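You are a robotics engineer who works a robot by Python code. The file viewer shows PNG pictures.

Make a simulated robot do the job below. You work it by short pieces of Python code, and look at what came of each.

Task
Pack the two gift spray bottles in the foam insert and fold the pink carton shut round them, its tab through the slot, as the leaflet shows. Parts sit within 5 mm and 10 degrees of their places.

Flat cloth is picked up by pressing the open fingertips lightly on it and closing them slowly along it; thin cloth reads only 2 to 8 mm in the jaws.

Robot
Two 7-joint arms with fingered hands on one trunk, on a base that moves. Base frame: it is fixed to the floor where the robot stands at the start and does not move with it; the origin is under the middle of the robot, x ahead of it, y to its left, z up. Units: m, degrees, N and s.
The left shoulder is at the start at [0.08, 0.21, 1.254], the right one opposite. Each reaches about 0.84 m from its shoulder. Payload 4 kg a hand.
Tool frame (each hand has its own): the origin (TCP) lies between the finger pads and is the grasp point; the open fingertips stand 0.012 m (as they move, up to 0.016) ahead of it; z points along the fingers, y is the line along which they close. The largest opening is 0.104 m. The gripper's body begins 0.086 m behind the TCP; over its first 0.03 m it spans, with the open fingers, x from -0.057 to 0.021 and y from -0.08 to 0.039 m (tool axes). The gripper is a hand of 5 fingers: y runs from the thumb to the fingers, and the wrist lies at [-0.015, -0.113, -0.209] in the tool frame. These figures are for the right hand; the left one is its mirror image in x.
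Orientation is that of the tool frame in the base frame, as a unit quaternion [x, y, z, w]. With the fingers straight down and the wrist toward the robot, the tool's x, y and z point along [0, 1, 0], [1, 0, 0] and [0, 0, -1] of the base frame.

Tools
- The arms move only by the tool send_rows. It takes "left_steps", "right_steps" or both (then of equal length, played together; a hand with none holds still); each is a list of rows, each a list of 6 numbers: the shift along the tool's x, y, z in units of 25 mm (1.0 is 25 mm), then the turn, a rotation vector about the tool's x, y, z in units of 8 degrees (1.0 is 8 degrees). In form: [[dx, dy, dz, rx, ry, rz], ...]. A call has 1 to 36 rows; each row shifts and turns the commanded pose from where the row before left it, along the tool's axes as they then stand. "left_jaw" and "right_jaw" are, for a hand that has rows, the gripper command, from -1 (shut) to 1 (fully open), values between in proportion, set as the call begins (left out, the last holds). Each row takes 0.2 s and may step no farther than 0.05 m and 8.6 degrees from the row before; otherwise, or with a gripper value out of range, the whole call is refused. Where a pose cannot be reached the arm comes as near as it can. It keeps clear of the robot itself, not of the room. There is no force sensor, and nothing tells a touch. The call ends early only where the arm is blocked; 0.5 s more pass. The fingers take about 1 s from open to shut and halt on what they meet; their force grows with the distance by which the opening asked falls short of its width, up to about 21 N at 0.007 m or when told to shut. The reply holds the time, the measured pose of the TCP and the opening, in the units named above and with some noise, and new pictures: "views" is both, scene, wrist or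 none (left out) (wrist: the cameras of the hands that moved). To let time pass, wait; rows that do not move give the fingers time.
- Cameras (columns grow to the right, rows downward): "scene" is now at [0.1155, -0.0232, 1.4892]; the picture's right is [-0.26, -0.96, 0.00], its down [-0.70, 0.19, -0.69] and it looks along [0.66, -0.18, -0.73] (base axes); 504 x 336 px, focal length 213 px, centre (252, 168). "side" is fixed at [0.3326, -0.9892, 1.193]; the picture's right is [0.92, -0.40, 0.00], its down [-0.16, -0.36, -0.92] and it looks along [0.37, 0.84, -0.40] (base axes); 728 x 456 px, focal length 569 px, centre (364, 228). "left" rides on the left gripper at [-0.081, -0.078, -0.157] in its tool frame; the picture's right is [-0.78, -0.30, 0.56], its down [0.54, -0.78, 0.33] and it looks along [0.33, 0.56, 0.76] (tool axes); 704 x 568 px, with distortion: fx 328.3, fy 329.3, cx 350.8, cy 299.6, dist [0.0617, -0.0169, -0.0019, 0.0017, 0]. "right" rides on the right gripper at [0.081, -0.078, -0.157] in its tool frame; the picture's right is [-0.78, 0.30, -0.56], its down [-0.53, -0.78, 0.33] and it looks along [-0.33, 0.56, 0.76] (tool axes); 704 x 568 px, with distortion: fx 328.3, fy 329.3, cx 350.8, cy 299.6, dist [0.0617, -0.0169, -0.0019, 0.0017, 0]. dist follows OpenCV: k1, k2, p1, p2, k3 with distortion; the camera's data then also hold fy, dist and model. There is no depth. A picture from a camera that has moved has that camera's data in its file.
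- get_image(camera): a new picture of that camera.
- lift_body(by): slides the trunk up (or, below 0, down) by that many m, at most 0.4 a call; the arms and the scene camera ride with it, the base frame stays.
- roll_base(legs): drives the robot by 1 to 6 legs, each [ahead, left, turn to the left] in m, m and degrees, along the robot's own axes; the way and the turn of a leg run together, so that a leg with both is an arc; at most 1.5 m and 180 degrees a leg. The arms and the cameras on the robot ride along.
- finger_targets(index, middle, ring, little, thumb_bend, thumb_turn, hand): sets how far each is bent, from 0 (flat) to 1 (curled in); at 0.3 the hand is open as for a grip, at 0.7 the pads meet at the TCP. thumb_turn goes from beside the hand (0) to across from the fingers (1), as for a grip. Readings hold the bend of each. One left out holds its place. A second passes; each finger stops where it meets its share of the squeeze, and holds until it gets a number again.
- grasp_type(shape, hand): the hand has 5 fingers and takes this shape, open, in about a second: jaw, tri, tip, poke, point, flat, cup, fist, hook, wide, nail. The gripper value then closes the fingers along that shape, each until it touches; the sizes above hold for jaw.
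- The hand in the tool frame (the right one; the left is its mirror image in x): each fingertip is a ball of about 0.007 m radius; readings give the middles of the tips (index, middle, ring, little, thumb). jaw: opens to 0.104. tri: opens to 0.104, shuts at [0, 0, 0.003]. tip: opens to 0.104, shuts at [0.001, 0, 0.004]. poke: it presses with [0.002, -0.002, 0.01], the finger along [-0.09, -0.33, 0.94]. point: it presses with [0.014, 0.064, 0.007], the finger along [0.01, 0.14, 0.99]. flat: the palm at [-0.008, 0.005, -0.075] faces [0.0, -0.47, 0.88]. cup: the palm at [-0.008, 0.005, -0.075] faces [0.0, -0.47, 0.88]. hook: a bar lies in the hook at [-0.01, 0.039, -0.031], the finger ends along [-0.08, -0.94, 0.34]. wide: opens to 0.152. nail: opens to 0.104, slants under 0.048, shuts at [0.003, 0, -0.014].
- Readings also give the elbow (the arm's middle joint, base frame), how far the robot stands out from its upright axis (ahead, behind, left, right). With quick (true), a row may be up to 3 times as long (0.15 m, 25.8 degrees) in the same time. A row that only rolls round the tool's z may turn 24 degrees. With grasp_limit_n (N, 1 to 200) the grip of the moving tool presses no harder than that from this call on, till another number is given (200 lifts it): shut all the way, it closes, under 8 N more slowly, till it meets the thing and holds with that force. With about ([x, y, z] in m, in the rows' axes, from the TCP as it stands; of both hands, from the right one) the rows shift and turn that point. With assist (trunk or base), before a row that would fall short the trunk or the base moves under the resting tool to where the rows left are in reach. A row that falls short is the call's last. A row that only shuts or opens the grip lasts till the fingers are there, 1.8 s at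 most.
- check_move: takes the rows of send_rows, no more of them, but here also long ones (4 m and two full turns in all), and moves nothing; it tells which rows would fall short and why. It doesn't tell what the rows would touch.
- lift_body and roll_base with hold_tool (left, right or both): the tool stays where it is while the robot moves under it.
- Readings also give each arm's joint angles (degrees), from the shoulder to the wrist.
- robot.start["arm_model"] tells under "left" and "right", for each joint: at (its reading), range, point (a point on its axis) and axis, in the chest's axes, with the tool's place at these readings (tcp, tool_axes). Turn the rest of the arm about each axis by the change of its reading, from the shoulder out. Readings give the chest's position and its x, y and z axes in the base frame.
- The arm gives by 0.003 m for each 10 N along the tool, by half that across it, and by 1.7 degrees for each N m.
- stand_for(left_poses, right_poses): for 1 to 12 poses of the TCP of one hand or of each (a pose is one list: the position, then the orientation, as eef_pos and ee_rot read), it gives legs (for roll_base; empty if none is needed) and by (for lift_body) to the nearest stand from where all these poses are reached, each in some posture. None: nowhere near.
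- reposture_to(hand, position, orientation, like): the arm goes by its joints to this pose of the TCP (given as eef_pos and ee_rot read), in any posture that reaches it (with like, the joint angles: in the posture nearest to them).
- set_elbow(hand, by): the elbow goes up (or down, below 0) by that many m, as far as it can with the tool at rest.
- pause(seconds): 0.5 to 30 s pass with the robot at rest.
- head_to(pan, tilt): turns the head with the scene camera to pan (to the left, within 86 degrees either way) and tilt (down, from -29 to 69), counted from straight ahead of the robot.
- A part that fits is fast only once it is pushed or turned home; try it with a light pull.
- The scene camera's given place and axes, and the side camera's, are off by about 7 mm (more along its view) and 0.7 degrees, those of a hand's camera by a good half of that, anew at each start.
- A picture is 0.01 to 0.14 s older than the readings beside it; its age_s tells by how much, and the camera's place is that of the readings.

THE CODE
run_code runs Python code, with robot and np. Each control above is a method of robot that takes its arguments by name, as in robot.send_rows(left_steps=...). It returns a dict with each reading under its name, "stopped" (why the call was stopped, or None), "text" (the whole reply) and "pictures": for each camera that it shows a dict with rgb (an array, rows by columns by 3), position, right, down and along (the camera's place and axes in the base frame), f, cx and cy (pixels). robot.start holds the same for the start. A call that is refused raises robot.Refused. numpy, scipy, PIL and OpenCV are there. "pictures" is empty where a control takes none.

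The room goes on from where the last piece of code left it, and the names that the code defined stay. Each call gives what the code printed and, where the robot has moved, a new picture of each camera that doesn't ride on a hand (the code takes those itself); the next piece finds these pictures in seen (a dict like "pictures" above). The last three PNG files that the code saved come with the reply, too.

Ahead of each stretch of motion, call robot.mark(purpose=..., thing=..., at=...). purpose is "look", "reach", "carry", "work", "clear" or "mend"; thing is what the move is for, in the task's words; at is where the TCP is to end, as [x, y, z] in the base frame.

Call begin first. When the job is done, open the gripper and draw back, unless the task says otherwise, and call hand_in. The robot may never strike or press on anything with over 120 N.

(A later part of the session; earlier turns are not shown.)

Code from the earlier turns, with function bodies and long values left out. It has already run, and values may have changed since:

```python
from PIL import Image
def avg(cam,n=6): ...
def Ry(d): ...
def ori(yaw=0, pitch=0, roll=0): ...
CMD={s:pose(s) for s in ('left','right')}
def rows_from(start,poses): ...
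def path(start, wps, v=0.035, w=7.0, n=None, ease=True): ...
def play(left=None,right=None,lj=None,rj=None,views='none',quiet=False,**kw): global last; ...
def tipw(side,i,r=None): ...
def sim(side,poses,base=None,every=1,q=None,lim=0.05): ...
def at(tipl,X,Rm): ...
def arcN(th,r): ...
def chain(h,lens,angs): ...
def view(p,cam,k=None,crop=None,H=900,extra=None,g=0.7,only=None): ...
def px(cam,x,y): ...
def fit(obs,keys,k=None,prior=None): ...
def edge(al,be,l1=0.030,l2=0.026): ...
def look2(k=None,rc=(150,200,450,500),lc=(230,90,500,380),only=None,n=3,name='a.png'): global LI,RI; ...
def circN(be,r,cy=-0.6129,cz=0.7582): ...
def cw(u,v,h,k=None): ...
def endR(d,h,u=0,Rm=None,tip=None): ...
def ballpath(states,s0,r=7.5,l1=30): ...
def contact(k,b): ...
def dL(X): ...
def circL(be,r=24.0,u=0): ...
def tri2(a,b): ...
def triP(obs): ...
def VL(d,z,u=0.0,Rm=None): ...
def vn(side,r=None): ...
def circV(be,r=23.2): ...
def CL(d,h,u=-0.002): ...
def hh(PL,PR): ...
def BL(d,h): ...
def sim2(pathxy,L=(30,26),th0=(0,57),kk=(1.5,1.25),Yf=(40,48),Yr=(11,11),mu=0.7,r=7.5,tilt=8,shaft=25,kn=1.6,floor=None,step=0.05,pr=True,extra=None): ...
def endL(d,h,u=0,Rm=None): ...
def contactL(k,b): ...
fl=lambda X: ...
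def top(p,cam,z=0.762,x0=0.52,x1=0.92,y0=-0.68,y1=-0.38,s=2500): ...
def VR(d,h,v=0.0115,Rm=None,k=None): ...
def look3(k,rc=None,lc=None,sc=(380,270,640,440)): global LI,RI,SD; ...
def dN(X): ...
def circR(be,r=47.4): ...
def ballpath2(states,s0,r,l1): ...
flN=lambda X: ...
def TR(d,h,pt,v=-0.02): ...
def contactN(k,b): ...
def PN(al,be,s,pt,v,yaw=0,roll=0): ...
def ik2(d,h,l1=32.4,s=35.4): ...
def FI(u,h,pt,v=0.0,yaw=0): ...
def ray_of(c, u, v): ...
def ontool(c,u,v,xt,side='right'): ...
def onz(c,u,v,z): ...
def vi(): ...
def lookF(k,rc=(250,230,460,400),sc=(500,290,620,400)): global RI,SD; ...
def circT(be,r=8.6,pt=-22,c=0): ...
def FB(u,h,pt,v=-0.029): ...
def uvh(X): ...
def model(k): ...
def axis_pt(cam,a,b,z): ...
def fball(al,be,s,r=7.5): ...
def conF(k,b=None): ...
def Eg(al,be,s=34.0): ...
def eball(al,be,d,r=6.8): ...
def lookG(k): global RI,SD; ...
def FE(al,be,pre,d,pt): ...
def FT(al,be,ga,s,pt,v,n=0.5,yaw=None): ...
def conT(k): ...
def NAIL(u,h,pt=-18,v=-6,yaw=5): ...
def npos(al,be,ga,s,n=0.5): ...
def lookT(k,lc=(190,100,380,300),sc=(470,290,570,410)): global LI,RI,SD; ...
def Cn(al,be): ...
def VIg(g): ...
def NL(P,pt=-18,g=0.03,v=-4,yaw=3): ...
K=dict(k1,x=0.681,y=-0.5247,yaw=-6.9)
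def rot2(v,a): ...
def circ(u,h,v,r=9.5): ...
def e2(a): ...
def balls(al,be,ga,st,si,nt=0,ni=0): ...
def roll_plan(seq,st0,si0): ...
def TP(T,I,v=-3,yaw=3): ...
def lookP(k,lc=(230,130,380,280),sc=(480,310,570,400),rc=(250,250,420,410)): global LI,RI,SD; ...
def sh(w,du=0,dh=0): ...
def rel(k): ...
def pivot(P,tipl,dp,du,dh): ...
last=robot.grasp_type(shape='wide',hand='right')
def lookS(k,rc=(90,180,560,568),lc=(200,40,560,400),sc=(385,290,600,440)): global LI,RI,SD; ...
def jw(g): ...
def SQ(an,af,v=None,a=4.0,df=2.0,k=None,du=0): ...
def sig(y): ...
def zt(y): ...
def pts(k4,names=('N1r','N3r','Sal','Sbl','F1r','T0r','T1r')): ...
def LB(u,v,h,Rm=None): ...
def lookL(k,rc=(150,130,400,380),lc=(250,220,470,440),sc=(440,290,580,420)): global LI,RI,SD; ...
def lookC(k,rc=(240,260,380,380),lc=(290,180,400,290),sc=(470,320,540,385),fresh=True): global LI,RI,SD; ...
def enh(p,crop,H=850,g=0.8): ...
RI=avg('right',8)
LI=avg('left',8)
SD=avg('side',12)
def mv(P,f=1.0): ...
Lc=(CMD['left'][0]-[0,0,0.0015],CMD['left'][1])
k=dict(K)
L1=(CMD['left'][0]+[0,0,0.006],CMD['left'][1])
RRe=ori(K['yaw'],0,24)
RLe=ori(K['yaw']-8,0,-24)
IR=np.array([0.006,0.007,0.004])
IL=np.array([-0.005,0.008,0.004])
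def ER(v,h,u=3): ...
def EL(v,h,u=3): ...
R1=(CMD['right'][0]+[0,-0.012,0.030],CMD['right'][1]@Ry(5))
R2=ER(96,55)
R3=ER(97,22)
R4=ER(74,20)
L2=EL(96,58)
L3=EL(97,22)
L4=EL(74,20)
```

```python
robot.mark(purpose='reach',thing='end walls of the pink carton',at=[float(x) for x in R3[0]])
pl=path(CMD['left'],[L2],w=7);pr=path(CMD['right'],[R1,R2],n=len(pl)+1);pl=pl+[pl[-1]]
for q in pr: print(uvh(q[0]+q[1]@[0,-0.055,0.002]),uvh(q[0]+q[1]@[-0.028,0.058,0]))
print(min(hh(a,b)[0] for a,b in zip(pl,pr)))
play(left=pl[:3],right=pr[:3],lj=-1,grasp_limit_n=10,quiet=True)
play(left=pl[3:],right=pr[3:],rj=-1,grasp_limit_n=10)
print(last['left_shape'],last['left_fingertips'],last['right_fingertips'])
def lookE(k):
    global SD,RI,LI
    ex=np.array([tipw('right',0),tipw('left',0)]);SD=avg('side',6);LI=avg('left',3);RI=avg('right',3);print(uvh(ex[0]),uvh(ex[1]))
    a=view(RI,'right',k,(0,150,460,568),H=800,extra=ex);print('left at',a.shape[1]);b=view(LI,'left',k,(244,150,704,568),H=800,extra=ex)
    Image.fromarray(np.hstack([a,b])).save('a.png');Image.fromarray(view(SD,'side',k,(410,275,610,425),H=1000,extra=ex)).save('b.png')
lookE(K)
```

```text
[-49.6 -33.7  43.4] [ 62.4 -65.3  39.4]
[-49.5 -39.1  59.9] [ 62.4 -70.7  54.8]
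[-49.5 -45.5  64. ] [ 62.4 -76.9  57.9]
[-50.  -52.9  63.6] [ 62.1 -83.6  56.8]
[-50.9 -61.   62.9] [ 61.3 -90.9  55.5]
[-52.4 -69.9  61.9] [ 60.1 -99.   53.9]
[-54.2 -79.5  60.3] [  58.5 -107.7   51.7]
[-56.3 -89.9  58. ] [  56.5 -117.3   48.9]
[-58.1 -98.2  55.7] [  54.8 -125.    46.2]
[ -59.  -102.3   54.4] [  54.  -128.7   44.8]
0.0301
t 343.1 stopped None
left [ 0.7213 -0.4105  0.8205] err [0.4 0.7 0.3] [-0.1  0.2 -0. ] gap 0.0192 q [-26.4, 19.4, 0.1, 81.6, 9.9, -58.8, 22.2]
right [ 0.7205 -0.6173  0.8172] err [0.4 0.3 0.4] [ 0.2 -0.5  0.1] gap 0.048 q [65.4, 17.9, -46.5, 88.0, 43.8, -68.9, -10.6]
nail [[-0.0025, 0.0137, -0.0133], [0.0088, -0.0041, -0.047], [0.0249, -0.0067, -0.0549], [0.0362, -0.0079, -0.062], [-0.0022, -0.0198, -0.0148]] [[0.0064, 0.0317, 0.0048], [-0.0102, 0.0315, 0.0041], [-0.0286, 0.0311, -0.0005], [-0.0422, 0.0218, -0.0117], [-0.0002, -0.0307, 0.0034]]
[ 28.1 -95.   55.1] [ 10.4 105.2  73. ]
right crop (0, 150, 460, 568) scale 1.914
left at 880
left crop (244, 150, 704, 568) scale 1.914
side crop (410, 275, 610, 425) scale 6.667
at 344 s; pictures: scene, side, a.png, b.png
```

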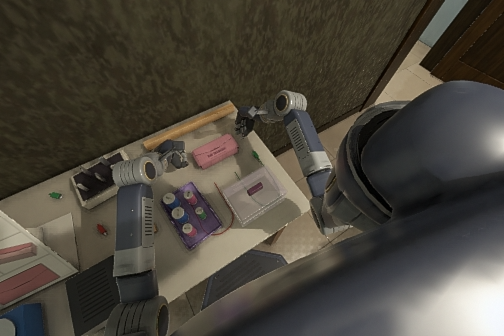

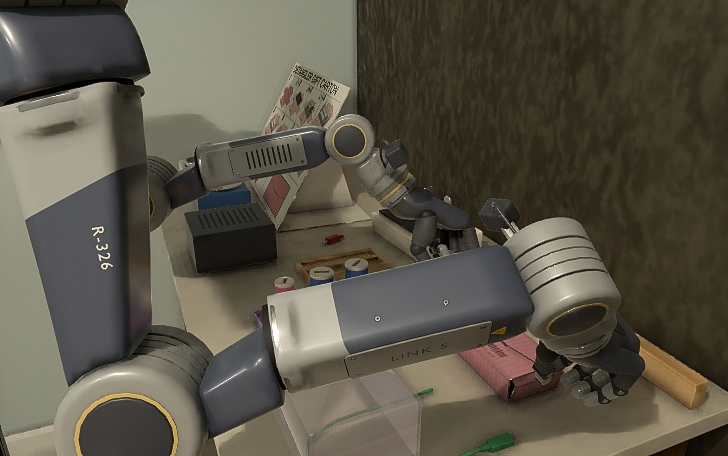

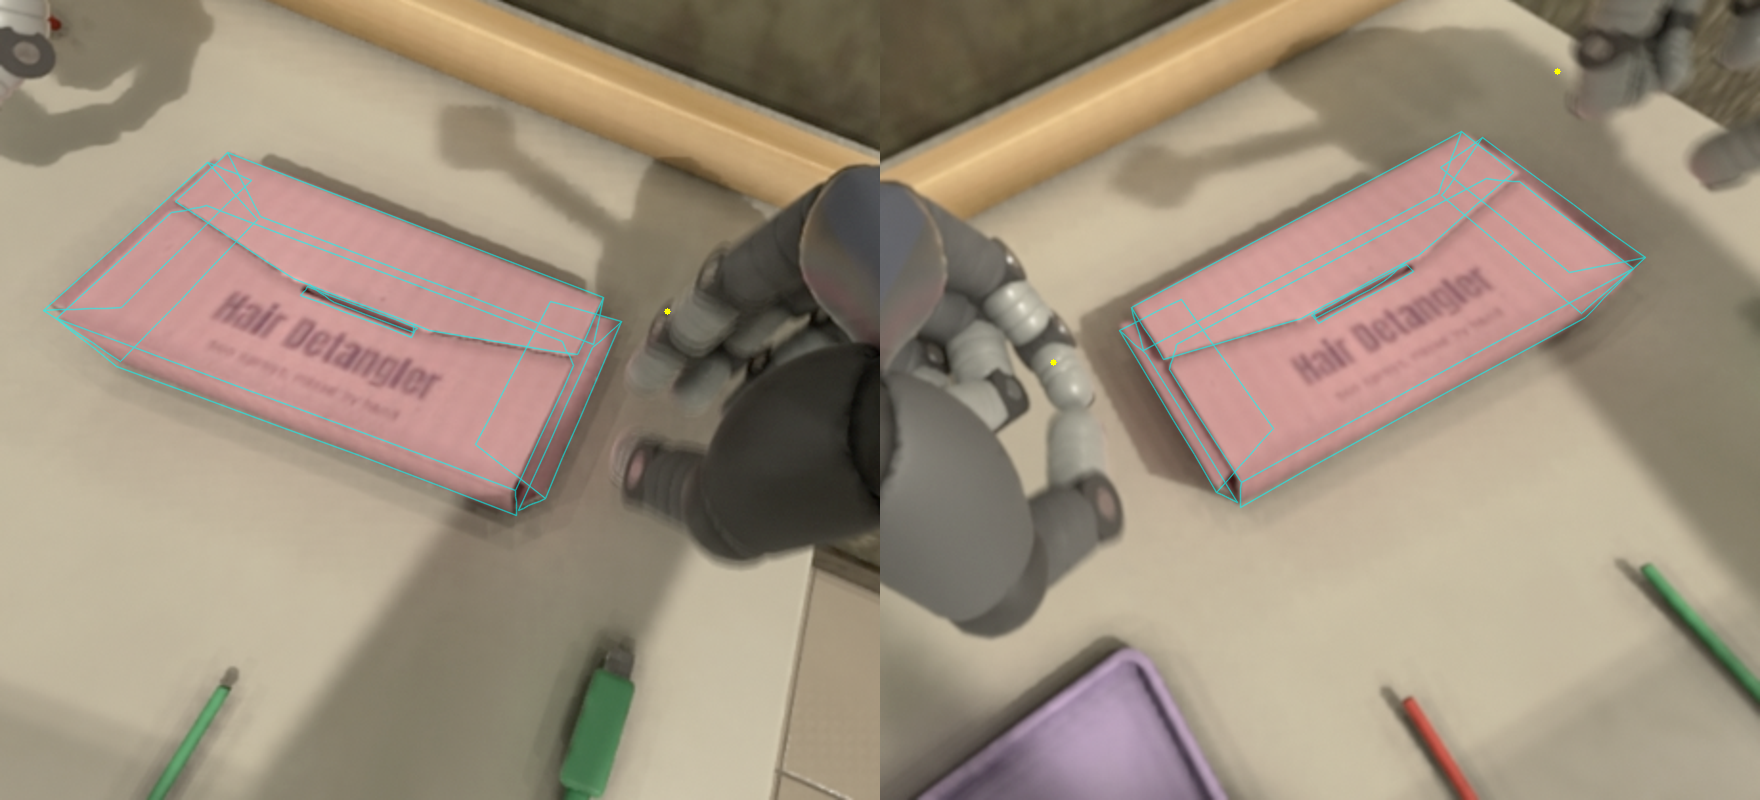

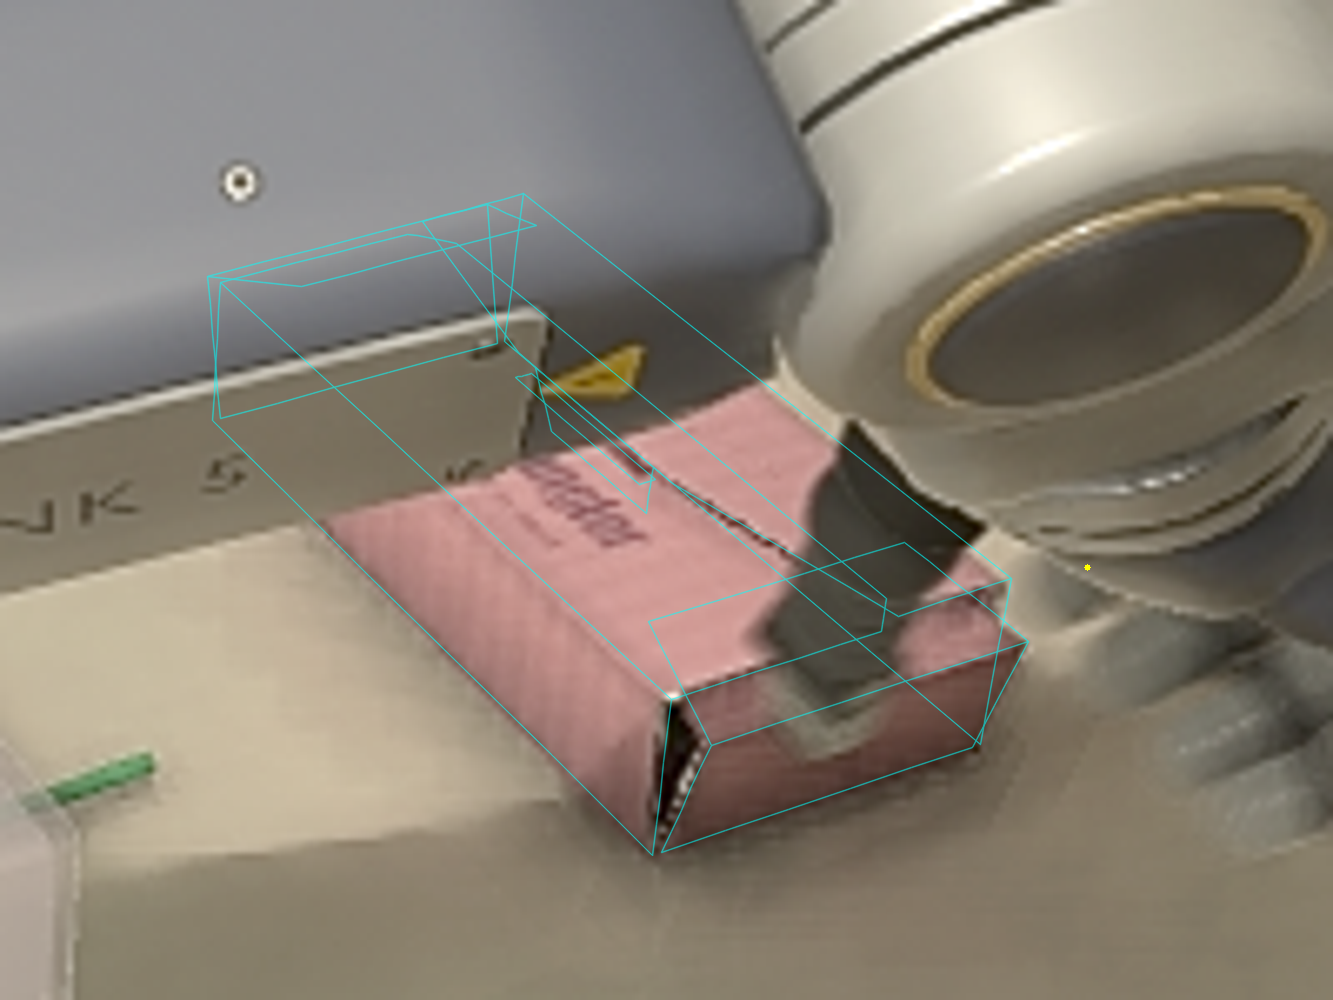

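```python
IL=np.array([-0.003,0.007,-0.013])
L3=EL(96,22,6);L4=EL(74.5,19.5,6);R3=ER(97,22,5);R4=ER(74.5,19.5,5)
sim('left',[L3,L4],None,1);print(hh(L4,R4)[0])
robot.mark(purpose='work',thing='end walls of the pink carton',at=[float(x) for x in R4[0]])
pl=path(CMD['left'],[L3],n=4)+path(L3,[L4],n=6);pr=path(CMD['right'],[R3],n=4)+path(R3,[R4],n=6)
play(left=pl+[L4]*3,right=pr+[R4]*3)
k=dict(K);k.update(R1=100,R2=85,L1=100,L2=85);lookE(k)
```

```text
0 [ 0.7236 -0.42    0.7695] [-27.  19.  -0.  72.  10. -49.  22.] elb [ 0.36 -0.18  0.93] 0.0 0.0 {'table': 0.034, 'spools': 0.019}
1 [ 0.7235 -0.4415  0.767 ] [-30.  21.  -1.  69.   8. -47.  25.] elb [ 0.36 -0.18  0.93] 0.0 0.0 {'table': 0.031, 'spools': 0.023}
0.0959
t 347.2 stopped None
left [ 0.7223 -0.4402  0.7673] err [-1.2  1.3  0.3] [-0.   0.1  0.1] gap 0.0 q [-29.4, 20.6, -1.1, 69.7, 8.0, -47.6, 25.3]
right [ 0.7222 -0.5989  0.782 ] err [ 0.  -2.8  0.7] [-0.1 -0.3 -0.2] gap 0.0001 q [63.1, 14.8, -46.8, 83.8, 42.0, -62.5, -12.7]
[  2.3 -77.4  20.5] [ 1.1 76.5 21. ]
right crop (0, 150, 460, 568) scale 1.914
left at 880
left crop (244, 150, 704, 568) scale 1.914
side crop (410, 275, 610, 425) scale 6.667
at 347 s; pictures: scene, side, a.png, b.png
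```

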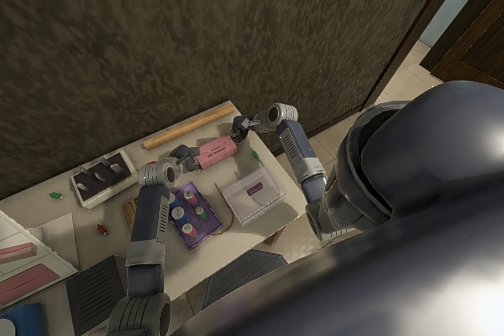

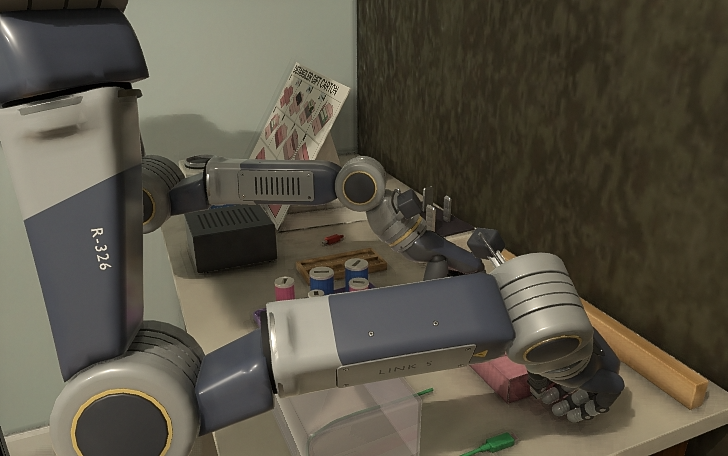

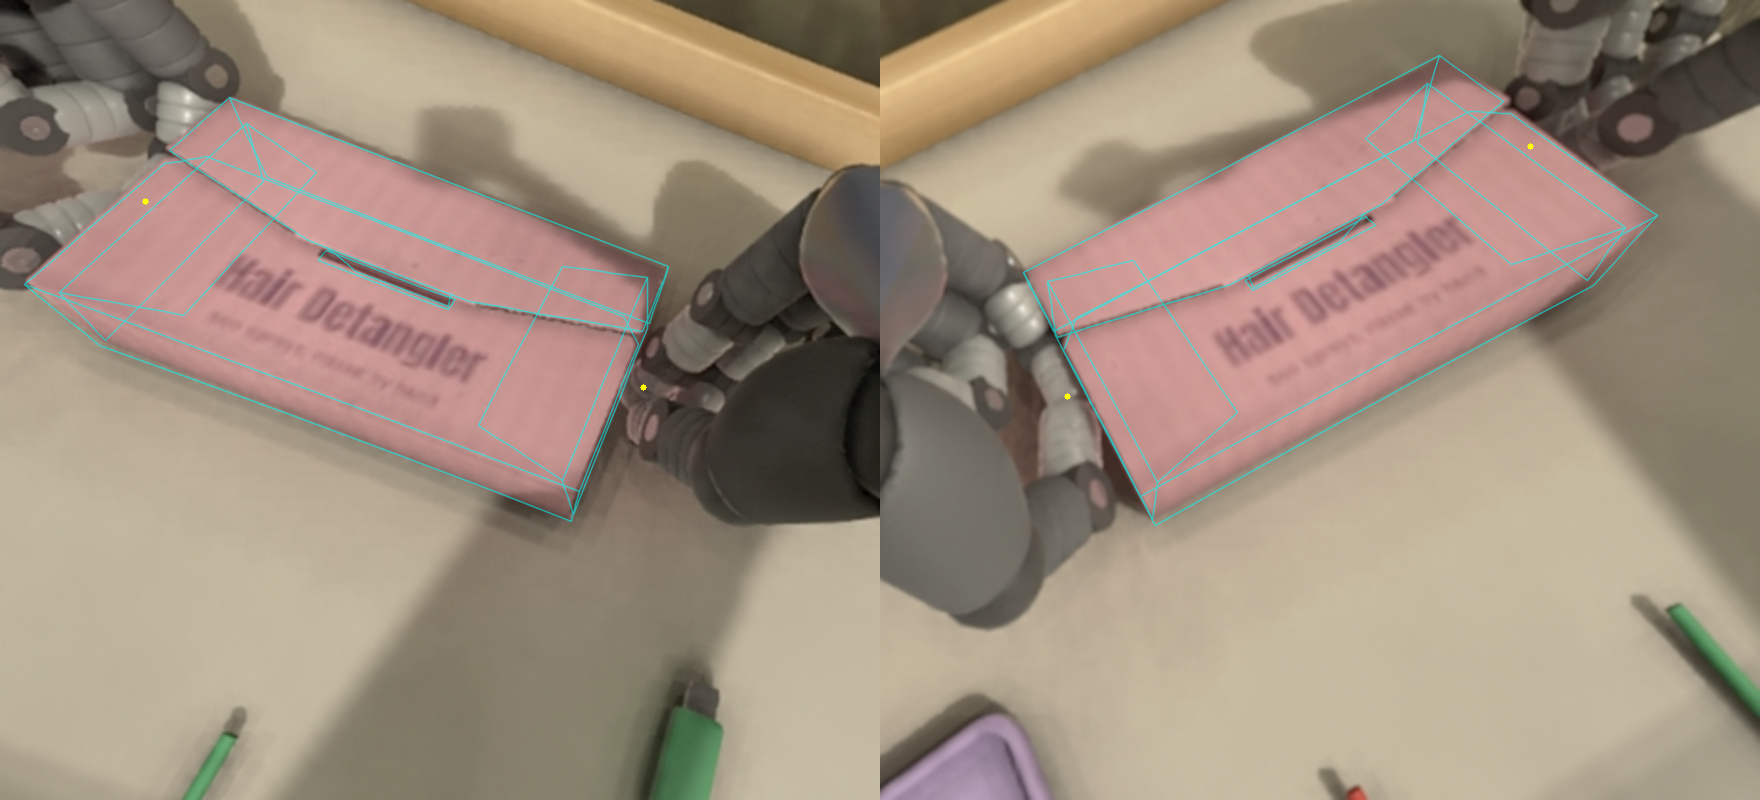

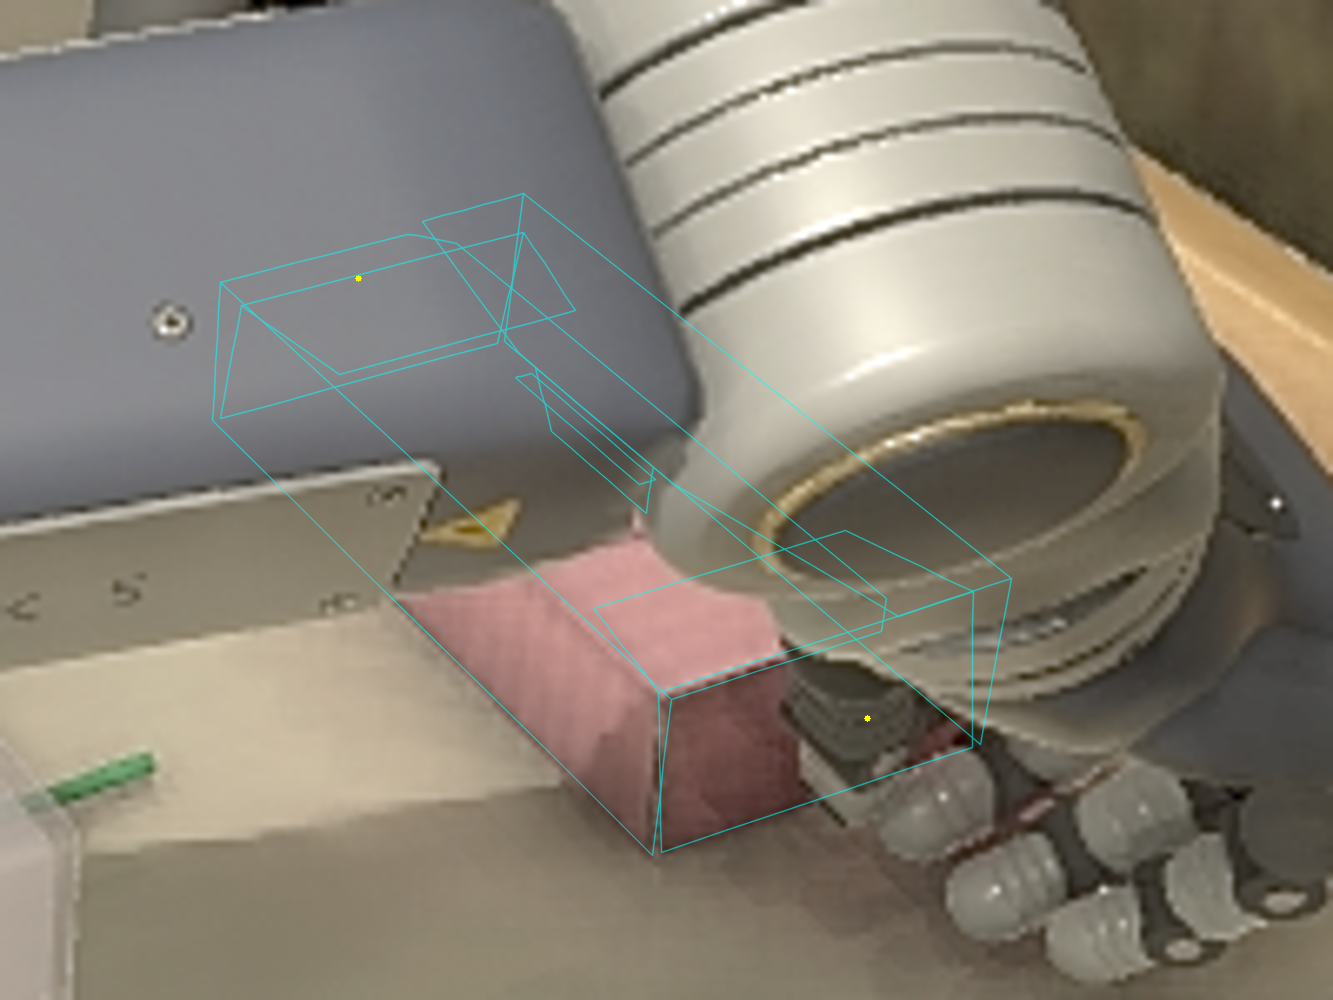

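```python
L5=EL(72.5,18,6);R5=ER(71.5,18.5,5)
play(left=path(CMD['left'],[L5],n=2)+[L5]*4,right=path(CMD['right'],[R5],n=2)+[R5]*4)
print(uvh(tipw('right',0)),uvh(tipw('left',0)))
SDp=avg('side',6)
L6=EL(90,21,6);L7=EL(106,50,4);R6=ER(92,21,5);R7=ER(112,52,3)
robot.mark(purpose='clear',thing='end walls of the pink carton',at=[float(x) for x in R7[0]])
play(left=path(CMD['left'],[L6],n=4)+path(L6,[L7],n=3),right=path(CMD['right'],[R6],n=4)+path(R6,[R7],n=3))
k=dict(K);k.update(R1=83,R2=92,L1=84,L2=92);lookE(k)
Image.fromarray(np.hstack([view(SDp,'side',k,(490,360,560,410),H=600),view(SD,'side',k,(490,360,560,410),H=600)])).save('b.png')
```

```text
t 348.5 stopped None
left [ 0.7227 -0.4406  0.767 ] err [-0.8  2.9  1.5] [-0.2 -0.1  0.2] gap 0.0 q [-29.6, 20.7, -1.1, 69.5, 7.8, -47.4, 25.7]
right [ 0.7225 -0.5985  0.7822] err [ 0.3 -5.4  1.9] [-0.3 -0.5 -0.4] gap 0.0001 q [63.0, 14.6, -46.8, 84.0, 41.3, -62.3, -12.3]
[  2.1 -77.7  20.6] [ 1.5 76.1 20.7]
t 350.4 stopped None
left [ 0.7207 -0.4092  0.7979] err [-1.   0.8  0.4] [ 0.2 -0.  -0. ] gap 0.0 q [-26.1, 18.4, -0.2, 78.4, 10.5, -54.6, 21.2]
right [ 0.72   -0.6339  0.8138] err [-0.  -0.3 -0. ] [-0.1 -0.3 -0.1] gap 0.0001 q [67.0, 19.3, -46.6, 86.1, 45.8, -68.9, -12.7]
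[  -0.3 -113.1   52.2] [ -0.6 107.4  51.6]
right crop (0, 150, 460, 568) scale 1.914
left at 880
left crop (244, 150, 704, 568) scale 1.914
side crop (410, 275, 610, 425) scale 6.667
side crop (490, 360, 560, 410) scale 12.0
side crop (490, 360, 560, 410) scale 12.0
at 350 s; pictures: scene, side, a.png, b.png
```

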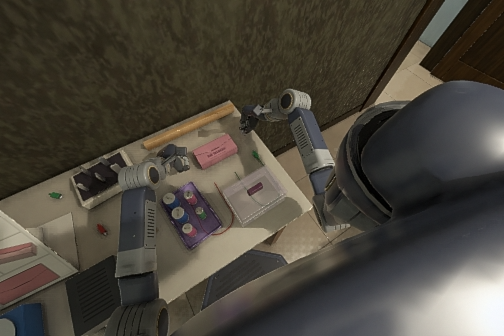

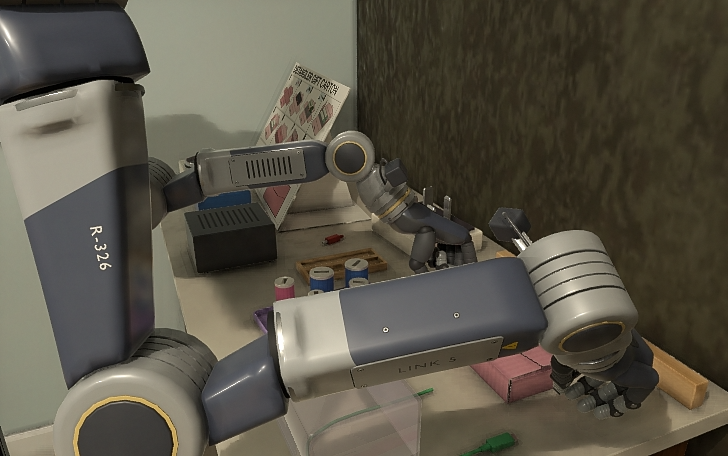

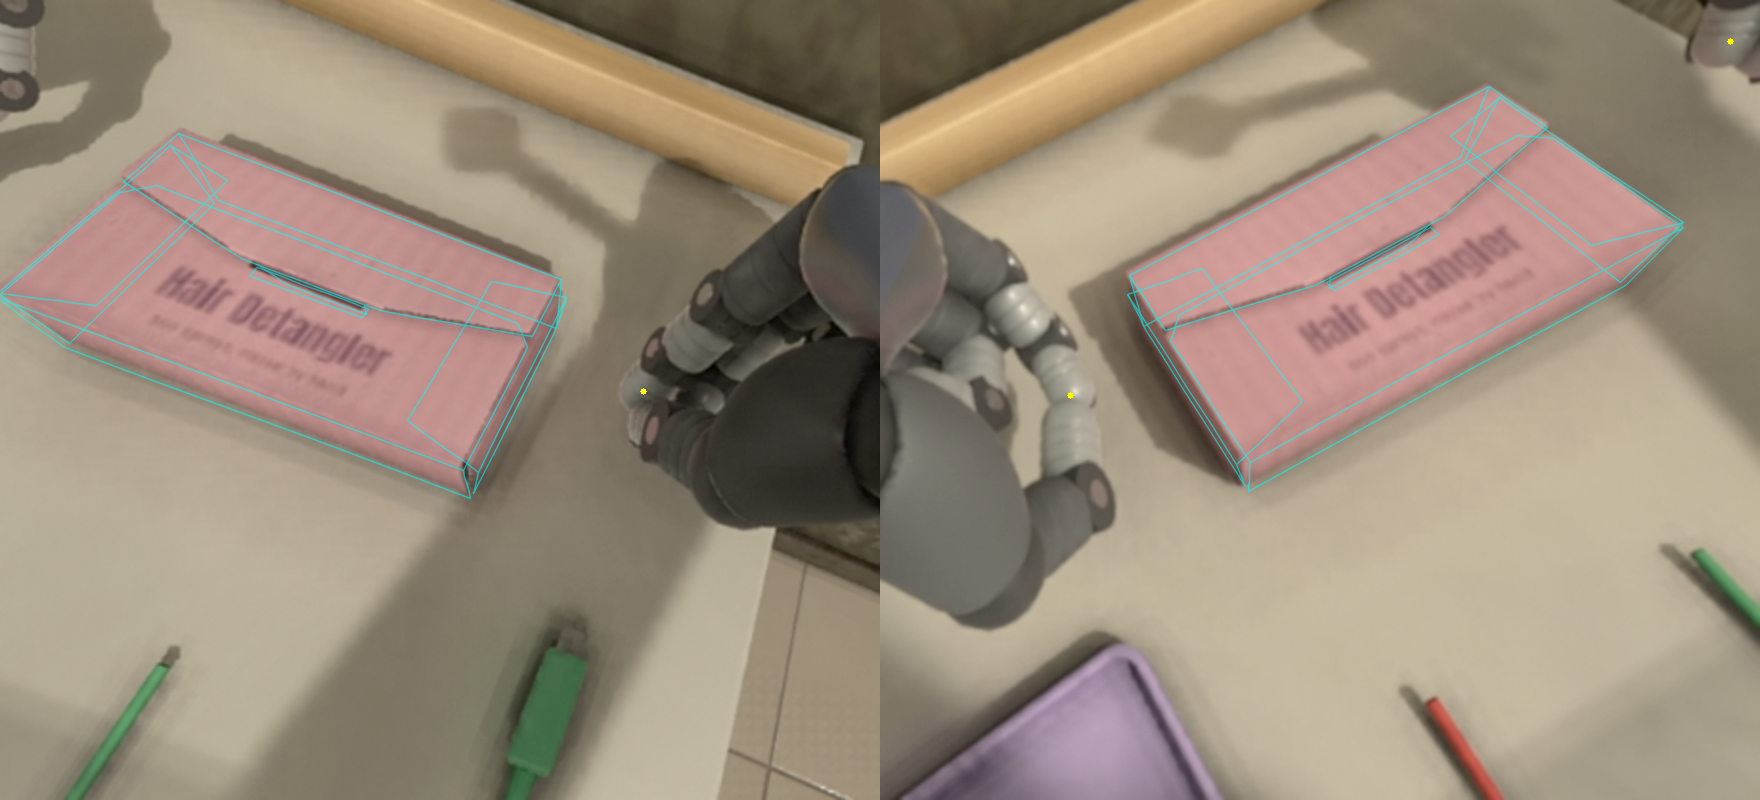

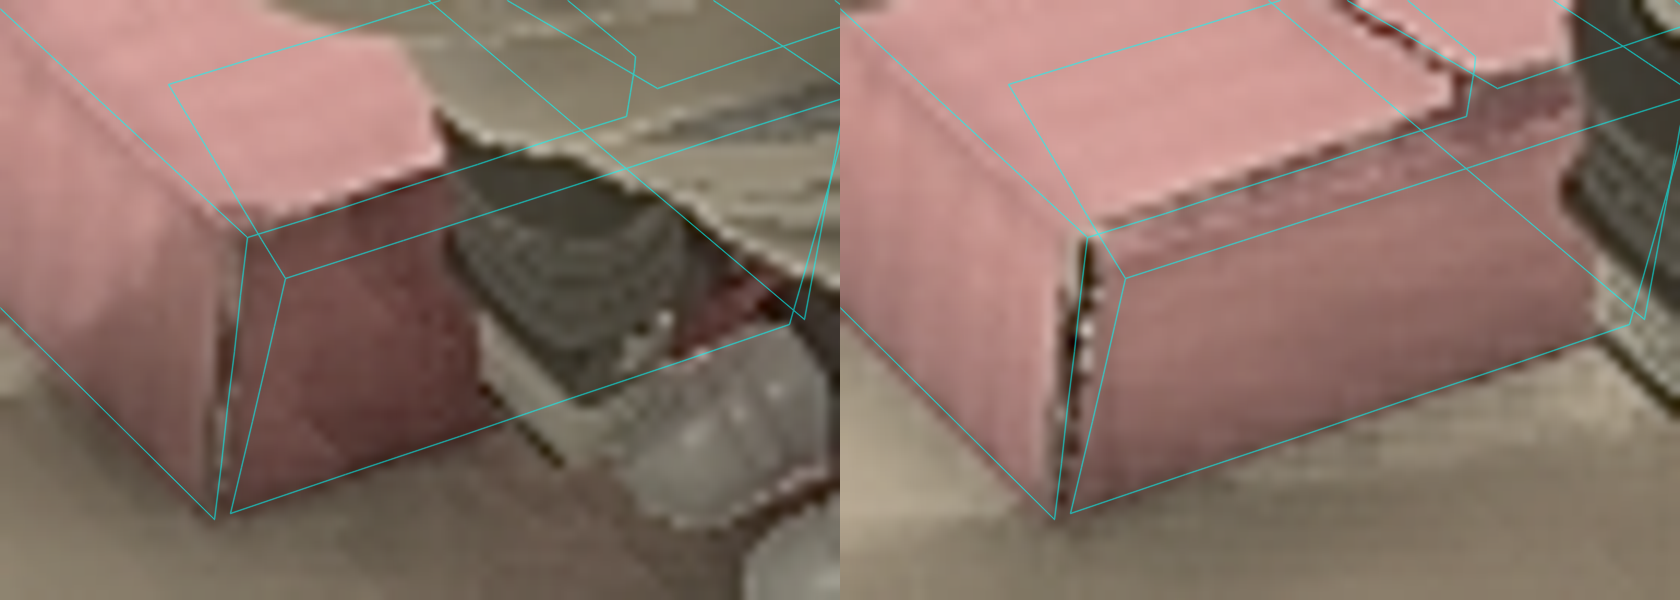

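```python
L0=CMD['left'];R0=CMD['right']
wl=[(L0[0]+[-0.003,0.015,0.04],L0[1]),(L0[0]+[-0.06,0.05,0.15],ori(-5,0,-15))]
wr=[(R0[0]+[-0.003,-0.015,0.04],R0[1]),(R0[0]+[-0.06,-0.03,0.14],ori(0,0,15))]
PLs=path(L0,wl,n=8);PRs=path(R0,wr,n=8)
sim('left',PLs,None,1);sim('right',PRs,None,1)
print([hh(a,b)[0] for a,b in zip(PLs,PRs)])
print(robot.check_move(left_steps=rows_from(L0,PLs),right_steps=rows_from(R0,PRs))['text'])
print(np.abs(np.array(rows_from(L0,PLs))).max(0))
```

```text
0 [ 0.7213 -0.4053  0.8099] [-26.  19.   0.  80.  11. -57.  21.] elb [ 0.35 -0.17  0.93] 0.0 0.0 {'spools': 0.023}
1 [ 0.7191 -0.3963  0.834 ] [-25.  19.   0.  85.  11. -62.  21.] elb [ 0.36 -0.17  0.93] 0.0 0.0 {'spools': 0.04}
2 [ 0.7148 -0.3882  0.8573] [-25.  19.   0.  89.   9. -67.  22.] elb [ 0.36 -0.17  0.93] 0.0 0.0 {}
3 [ 0.7068 -0.3805  0.8802] [-25.  20.  -0.  94.   6. -73.  23.] elb [ 0.36 -0.18  0.93] 0.0 0.0 {}
4 [ 0.6953 -0.3733  0.9025] [-25.  20.  -1.  99.   4. -79.  25.] elb [ 0.36 -0.18  0.93] 0.0 0.0 {}
5 [ 0.6808 -0.3666  0.9243] [-26.  21.  -1. 104.   1. -85.  26.] elb [ 0.36 -0.18  0.93] 0.0 0.0 {}
6 [ 0.6681 -0.362   0.9402] [-27.  21.  -2. 108.  -0. -90.  27.] elb [ 0.37 -0.18  0.93] 0.0 0.0 {}
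7 [ 0.6617 -0.36    0.9475] [-27.  21.  -2. 110.  -1. -92.  27.] elb [ 0.37 -0.18  0.93] 0.0 0.0 {}
0 [ 0.7197 -0.6385  0.8253] [ 67.  21. -46.  86.  46. -71. -11.] elb [ 0.33 -0.66  0.93] 0.0 0.0 {}
1 [ 0.7177 -0.647   0.8477] [ 67.  23. -46.  89.  47. -74. -10.] elb [ 0.33 -0.66  0.94] 0.0 0.0 {}
2 [ 0.7139 -0.652   0.8694] [ 68.  25. -45.  92.  47. -77.  -7.] elb [ 0.33 -0.67  0.94] 0.0 0.0 {}
3 [ 0.7061 -0.6564  0.8907] [ 68.  26. -45.  96.  46. -81.  -5.] elb [ 0.33 -0.68  0.94] 0.0 0.0 {}
4 [ 0.6945 -0.6601  0.9116] [ 69.  27. -45. 100.  45. -85.  -4.] elb [ 0.33 -0.68  0.95] 0.0 0.0 {}
5 [ 0.6796 -0.6626  0.932 ] [ 71.  28. -45. 105.  45. -89.  -2.] elb [ 0.33 -0.69  0.95] 0.0 0.0 {}
6 [ 0.6666 -0.6635  0.947 ] [ 72.  28. -45. 109.  45. -92.  -1.] elb [ 0.33 -0.69  0.95] 0.0 0.0 {}
7 [ 0.66   -0.6636  0.9538] [ 73.  28. -44. 111.  45. -94.  -0.] elb [ 0.33 -0.69  0.95] 0.0 0.0 {}
[np.float64(0.1745), np.float64(0.1918), np.float64(0.1952), np.float64(0.1951), np.float64(0.1939), np.float64(0.191), np.float64(0.1875), np.float64(0.1854)]
every row is in reach
left fingertips at the last pose, as now bent (base frame): [[0.665, -0.36, 0.963], [0.662, -0.335, 1.003], [0.66, -0.318, 1.004], [0.661, -0.305, 1.007], [0.655, -0.357, 0.963]]
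right fingertips at the last pose, as now bent (base frame): [[0.662, -0.657, 0.951], [0.661, -0.674, 0.947], [0.662, -0.691, 0.946], [0.665, -0.709, 0.954], [0.655, -0.665, 0.951]]
[0.1097 0.6088 1.0232 0.0273 0.2271 0.0772]
at 350 s; pictures: scene, side
```

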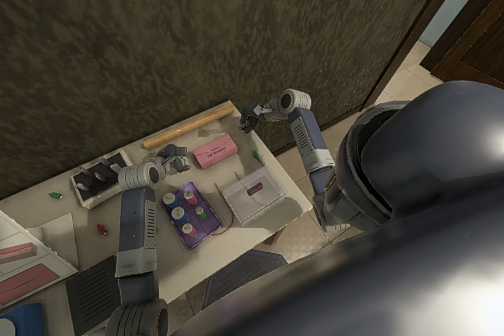

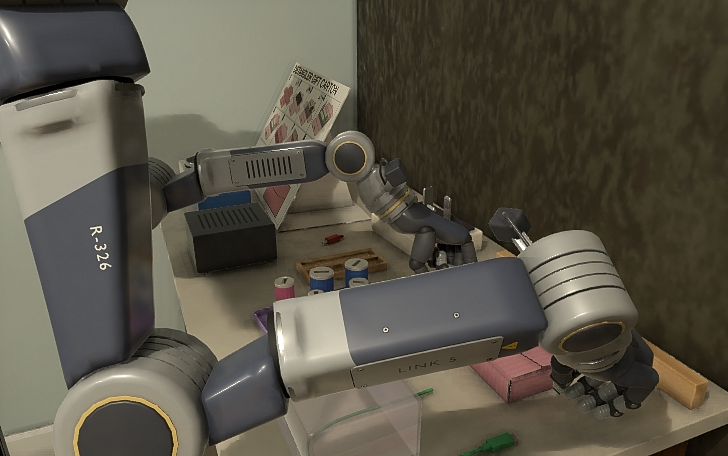

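```python
robot.mark(purpose='clear',thing='pink carton',at=[float(x) for x in PRs[-1][0]])
play(left=PLs,right=PRs,lj=1,rj=1,grasp_limit_n=200)
from PIL import Image
ims={}
for c in ('left','right','side','scene'):
    ims[c]=robot.get_image(camera=c)['pictures'][c]
Image.fromarray(ims['left']['rgb']).save('fin_left.png')
Image.fromarray(ims['right']['rgb']).save('fin_right.png')
s=ims['scene']['rgb']
Image.fromarray(s[115:190,175:260]).resize((850,750),Image.LANCZOS).save('fin_scene.png')
```

```text
t 352.4 stopped None
left [ 0.6625 -0.3613  0.9486] err [ 0.8 -1.3  1.1] [-0.1  0.   0.2] gap 0.1043 q [-26.8, 21.7, -2.8, 110.0, -1.3, -92.1, 27.3]
right [ 0.6591 -0.665   0.9528] err [-0.9 -1.4 -1. ] [-0.4 -0.2 -0. ] gap 0.1518 q [73.1, 28.3, -44.3, 111.3, 45.4, -94.2, -0.7]
at 352 s; pictures: scene, side, fin_left.png, fin_right.png, fin_scene.png
```

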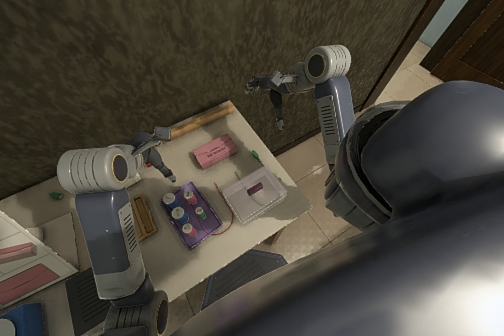

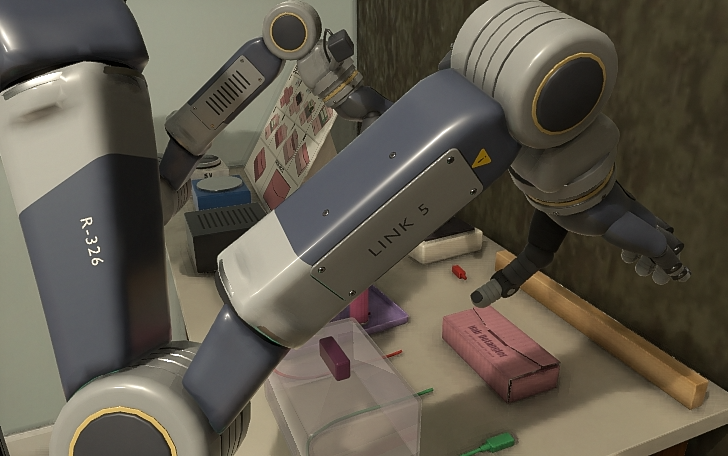

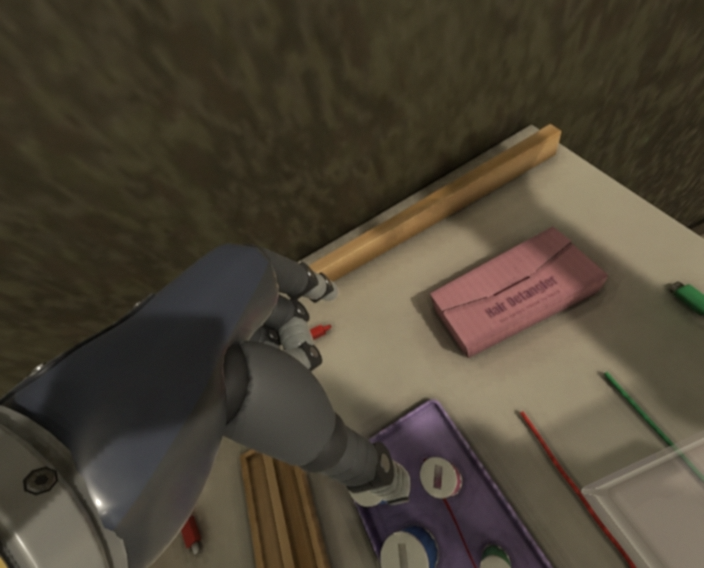

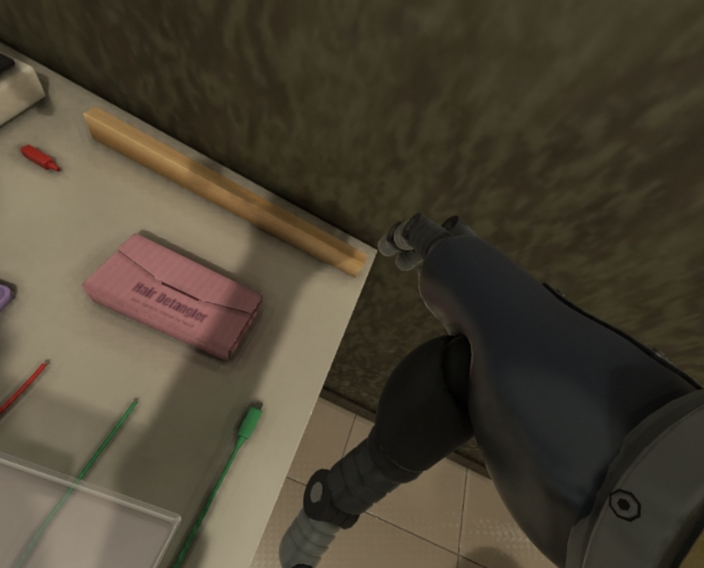

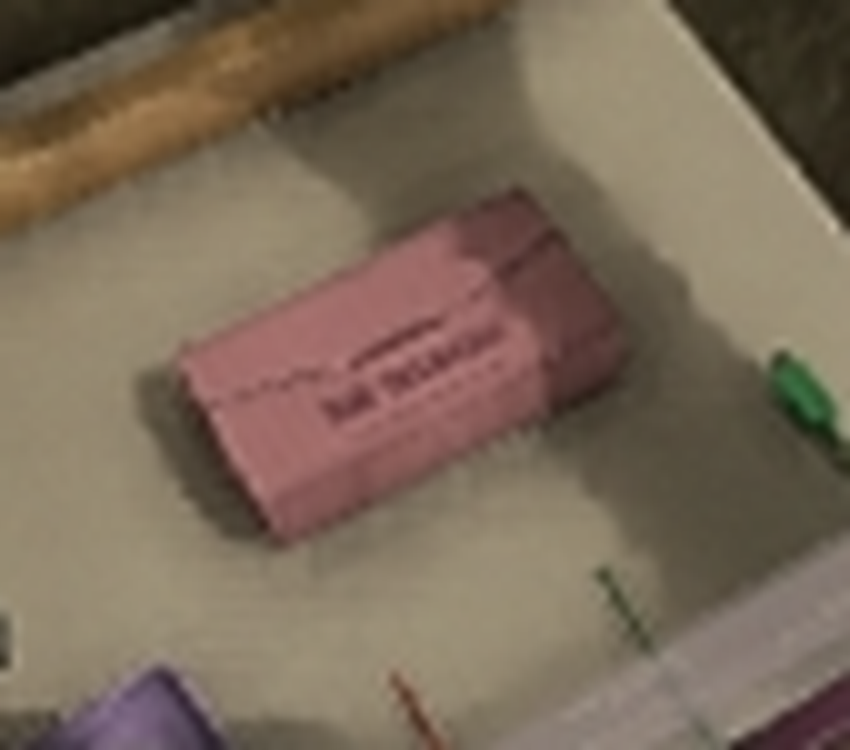

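```python
def av(c,n=5):
    return np.mean([robot.get_image(camera=c)['pictures'][c]['rgb'].astype(float) for _ in range(n)],0).astype(np.uint8)
a=av('side');Image.fromarray(a[295:415,430:575]).resize((1015,840),Image.LANCZOS).save('z_side.png')
a=av('left');Image.fromarray(a[215:370,415:620]).resize((1025,775),Image.LANCZOS).save('z_left.png')
a=av('right');Image.fromarray(a[220:375,70:275]).resize((1025,775),Image.LANCZOS).save('z_right.png')
```

```text
at 352 s; pictures: z_side.png, z_left.png, z_right.png
```

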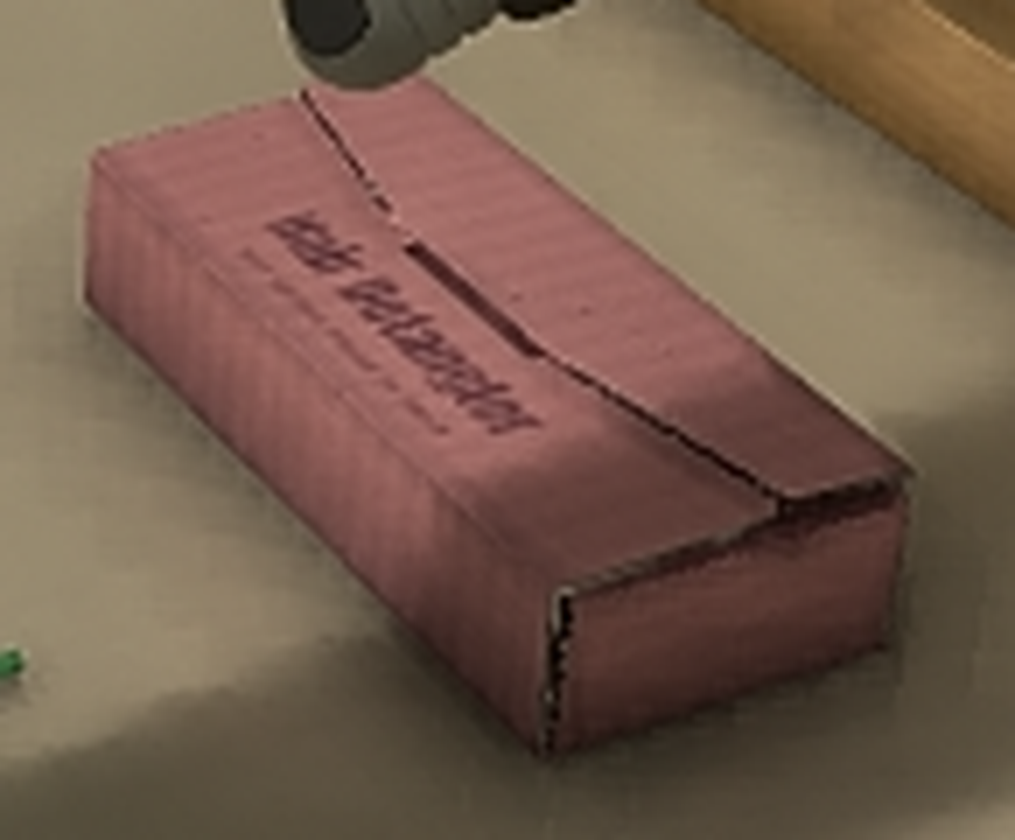

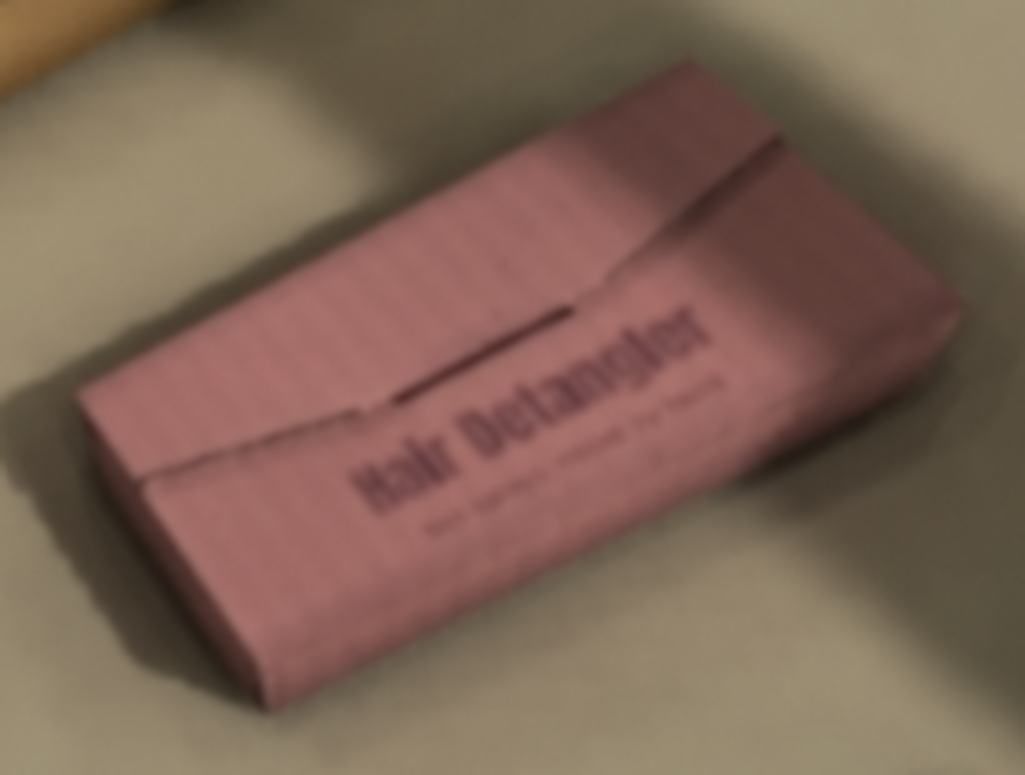

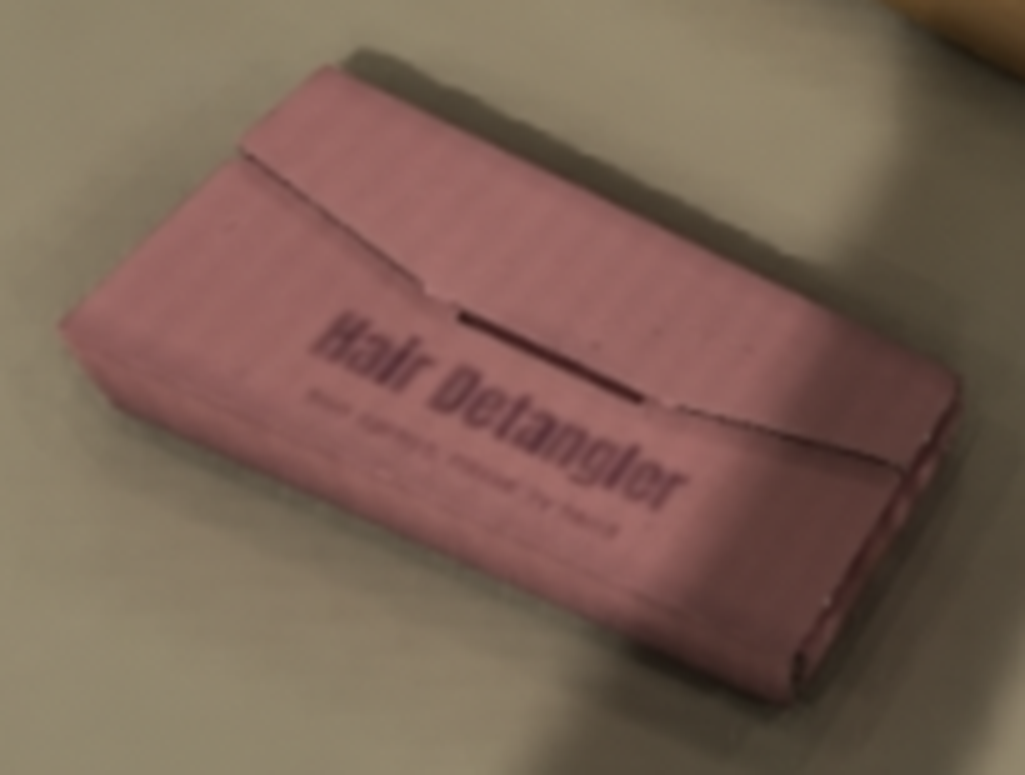

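Request:
hand_in()

```text
Handed in.
```

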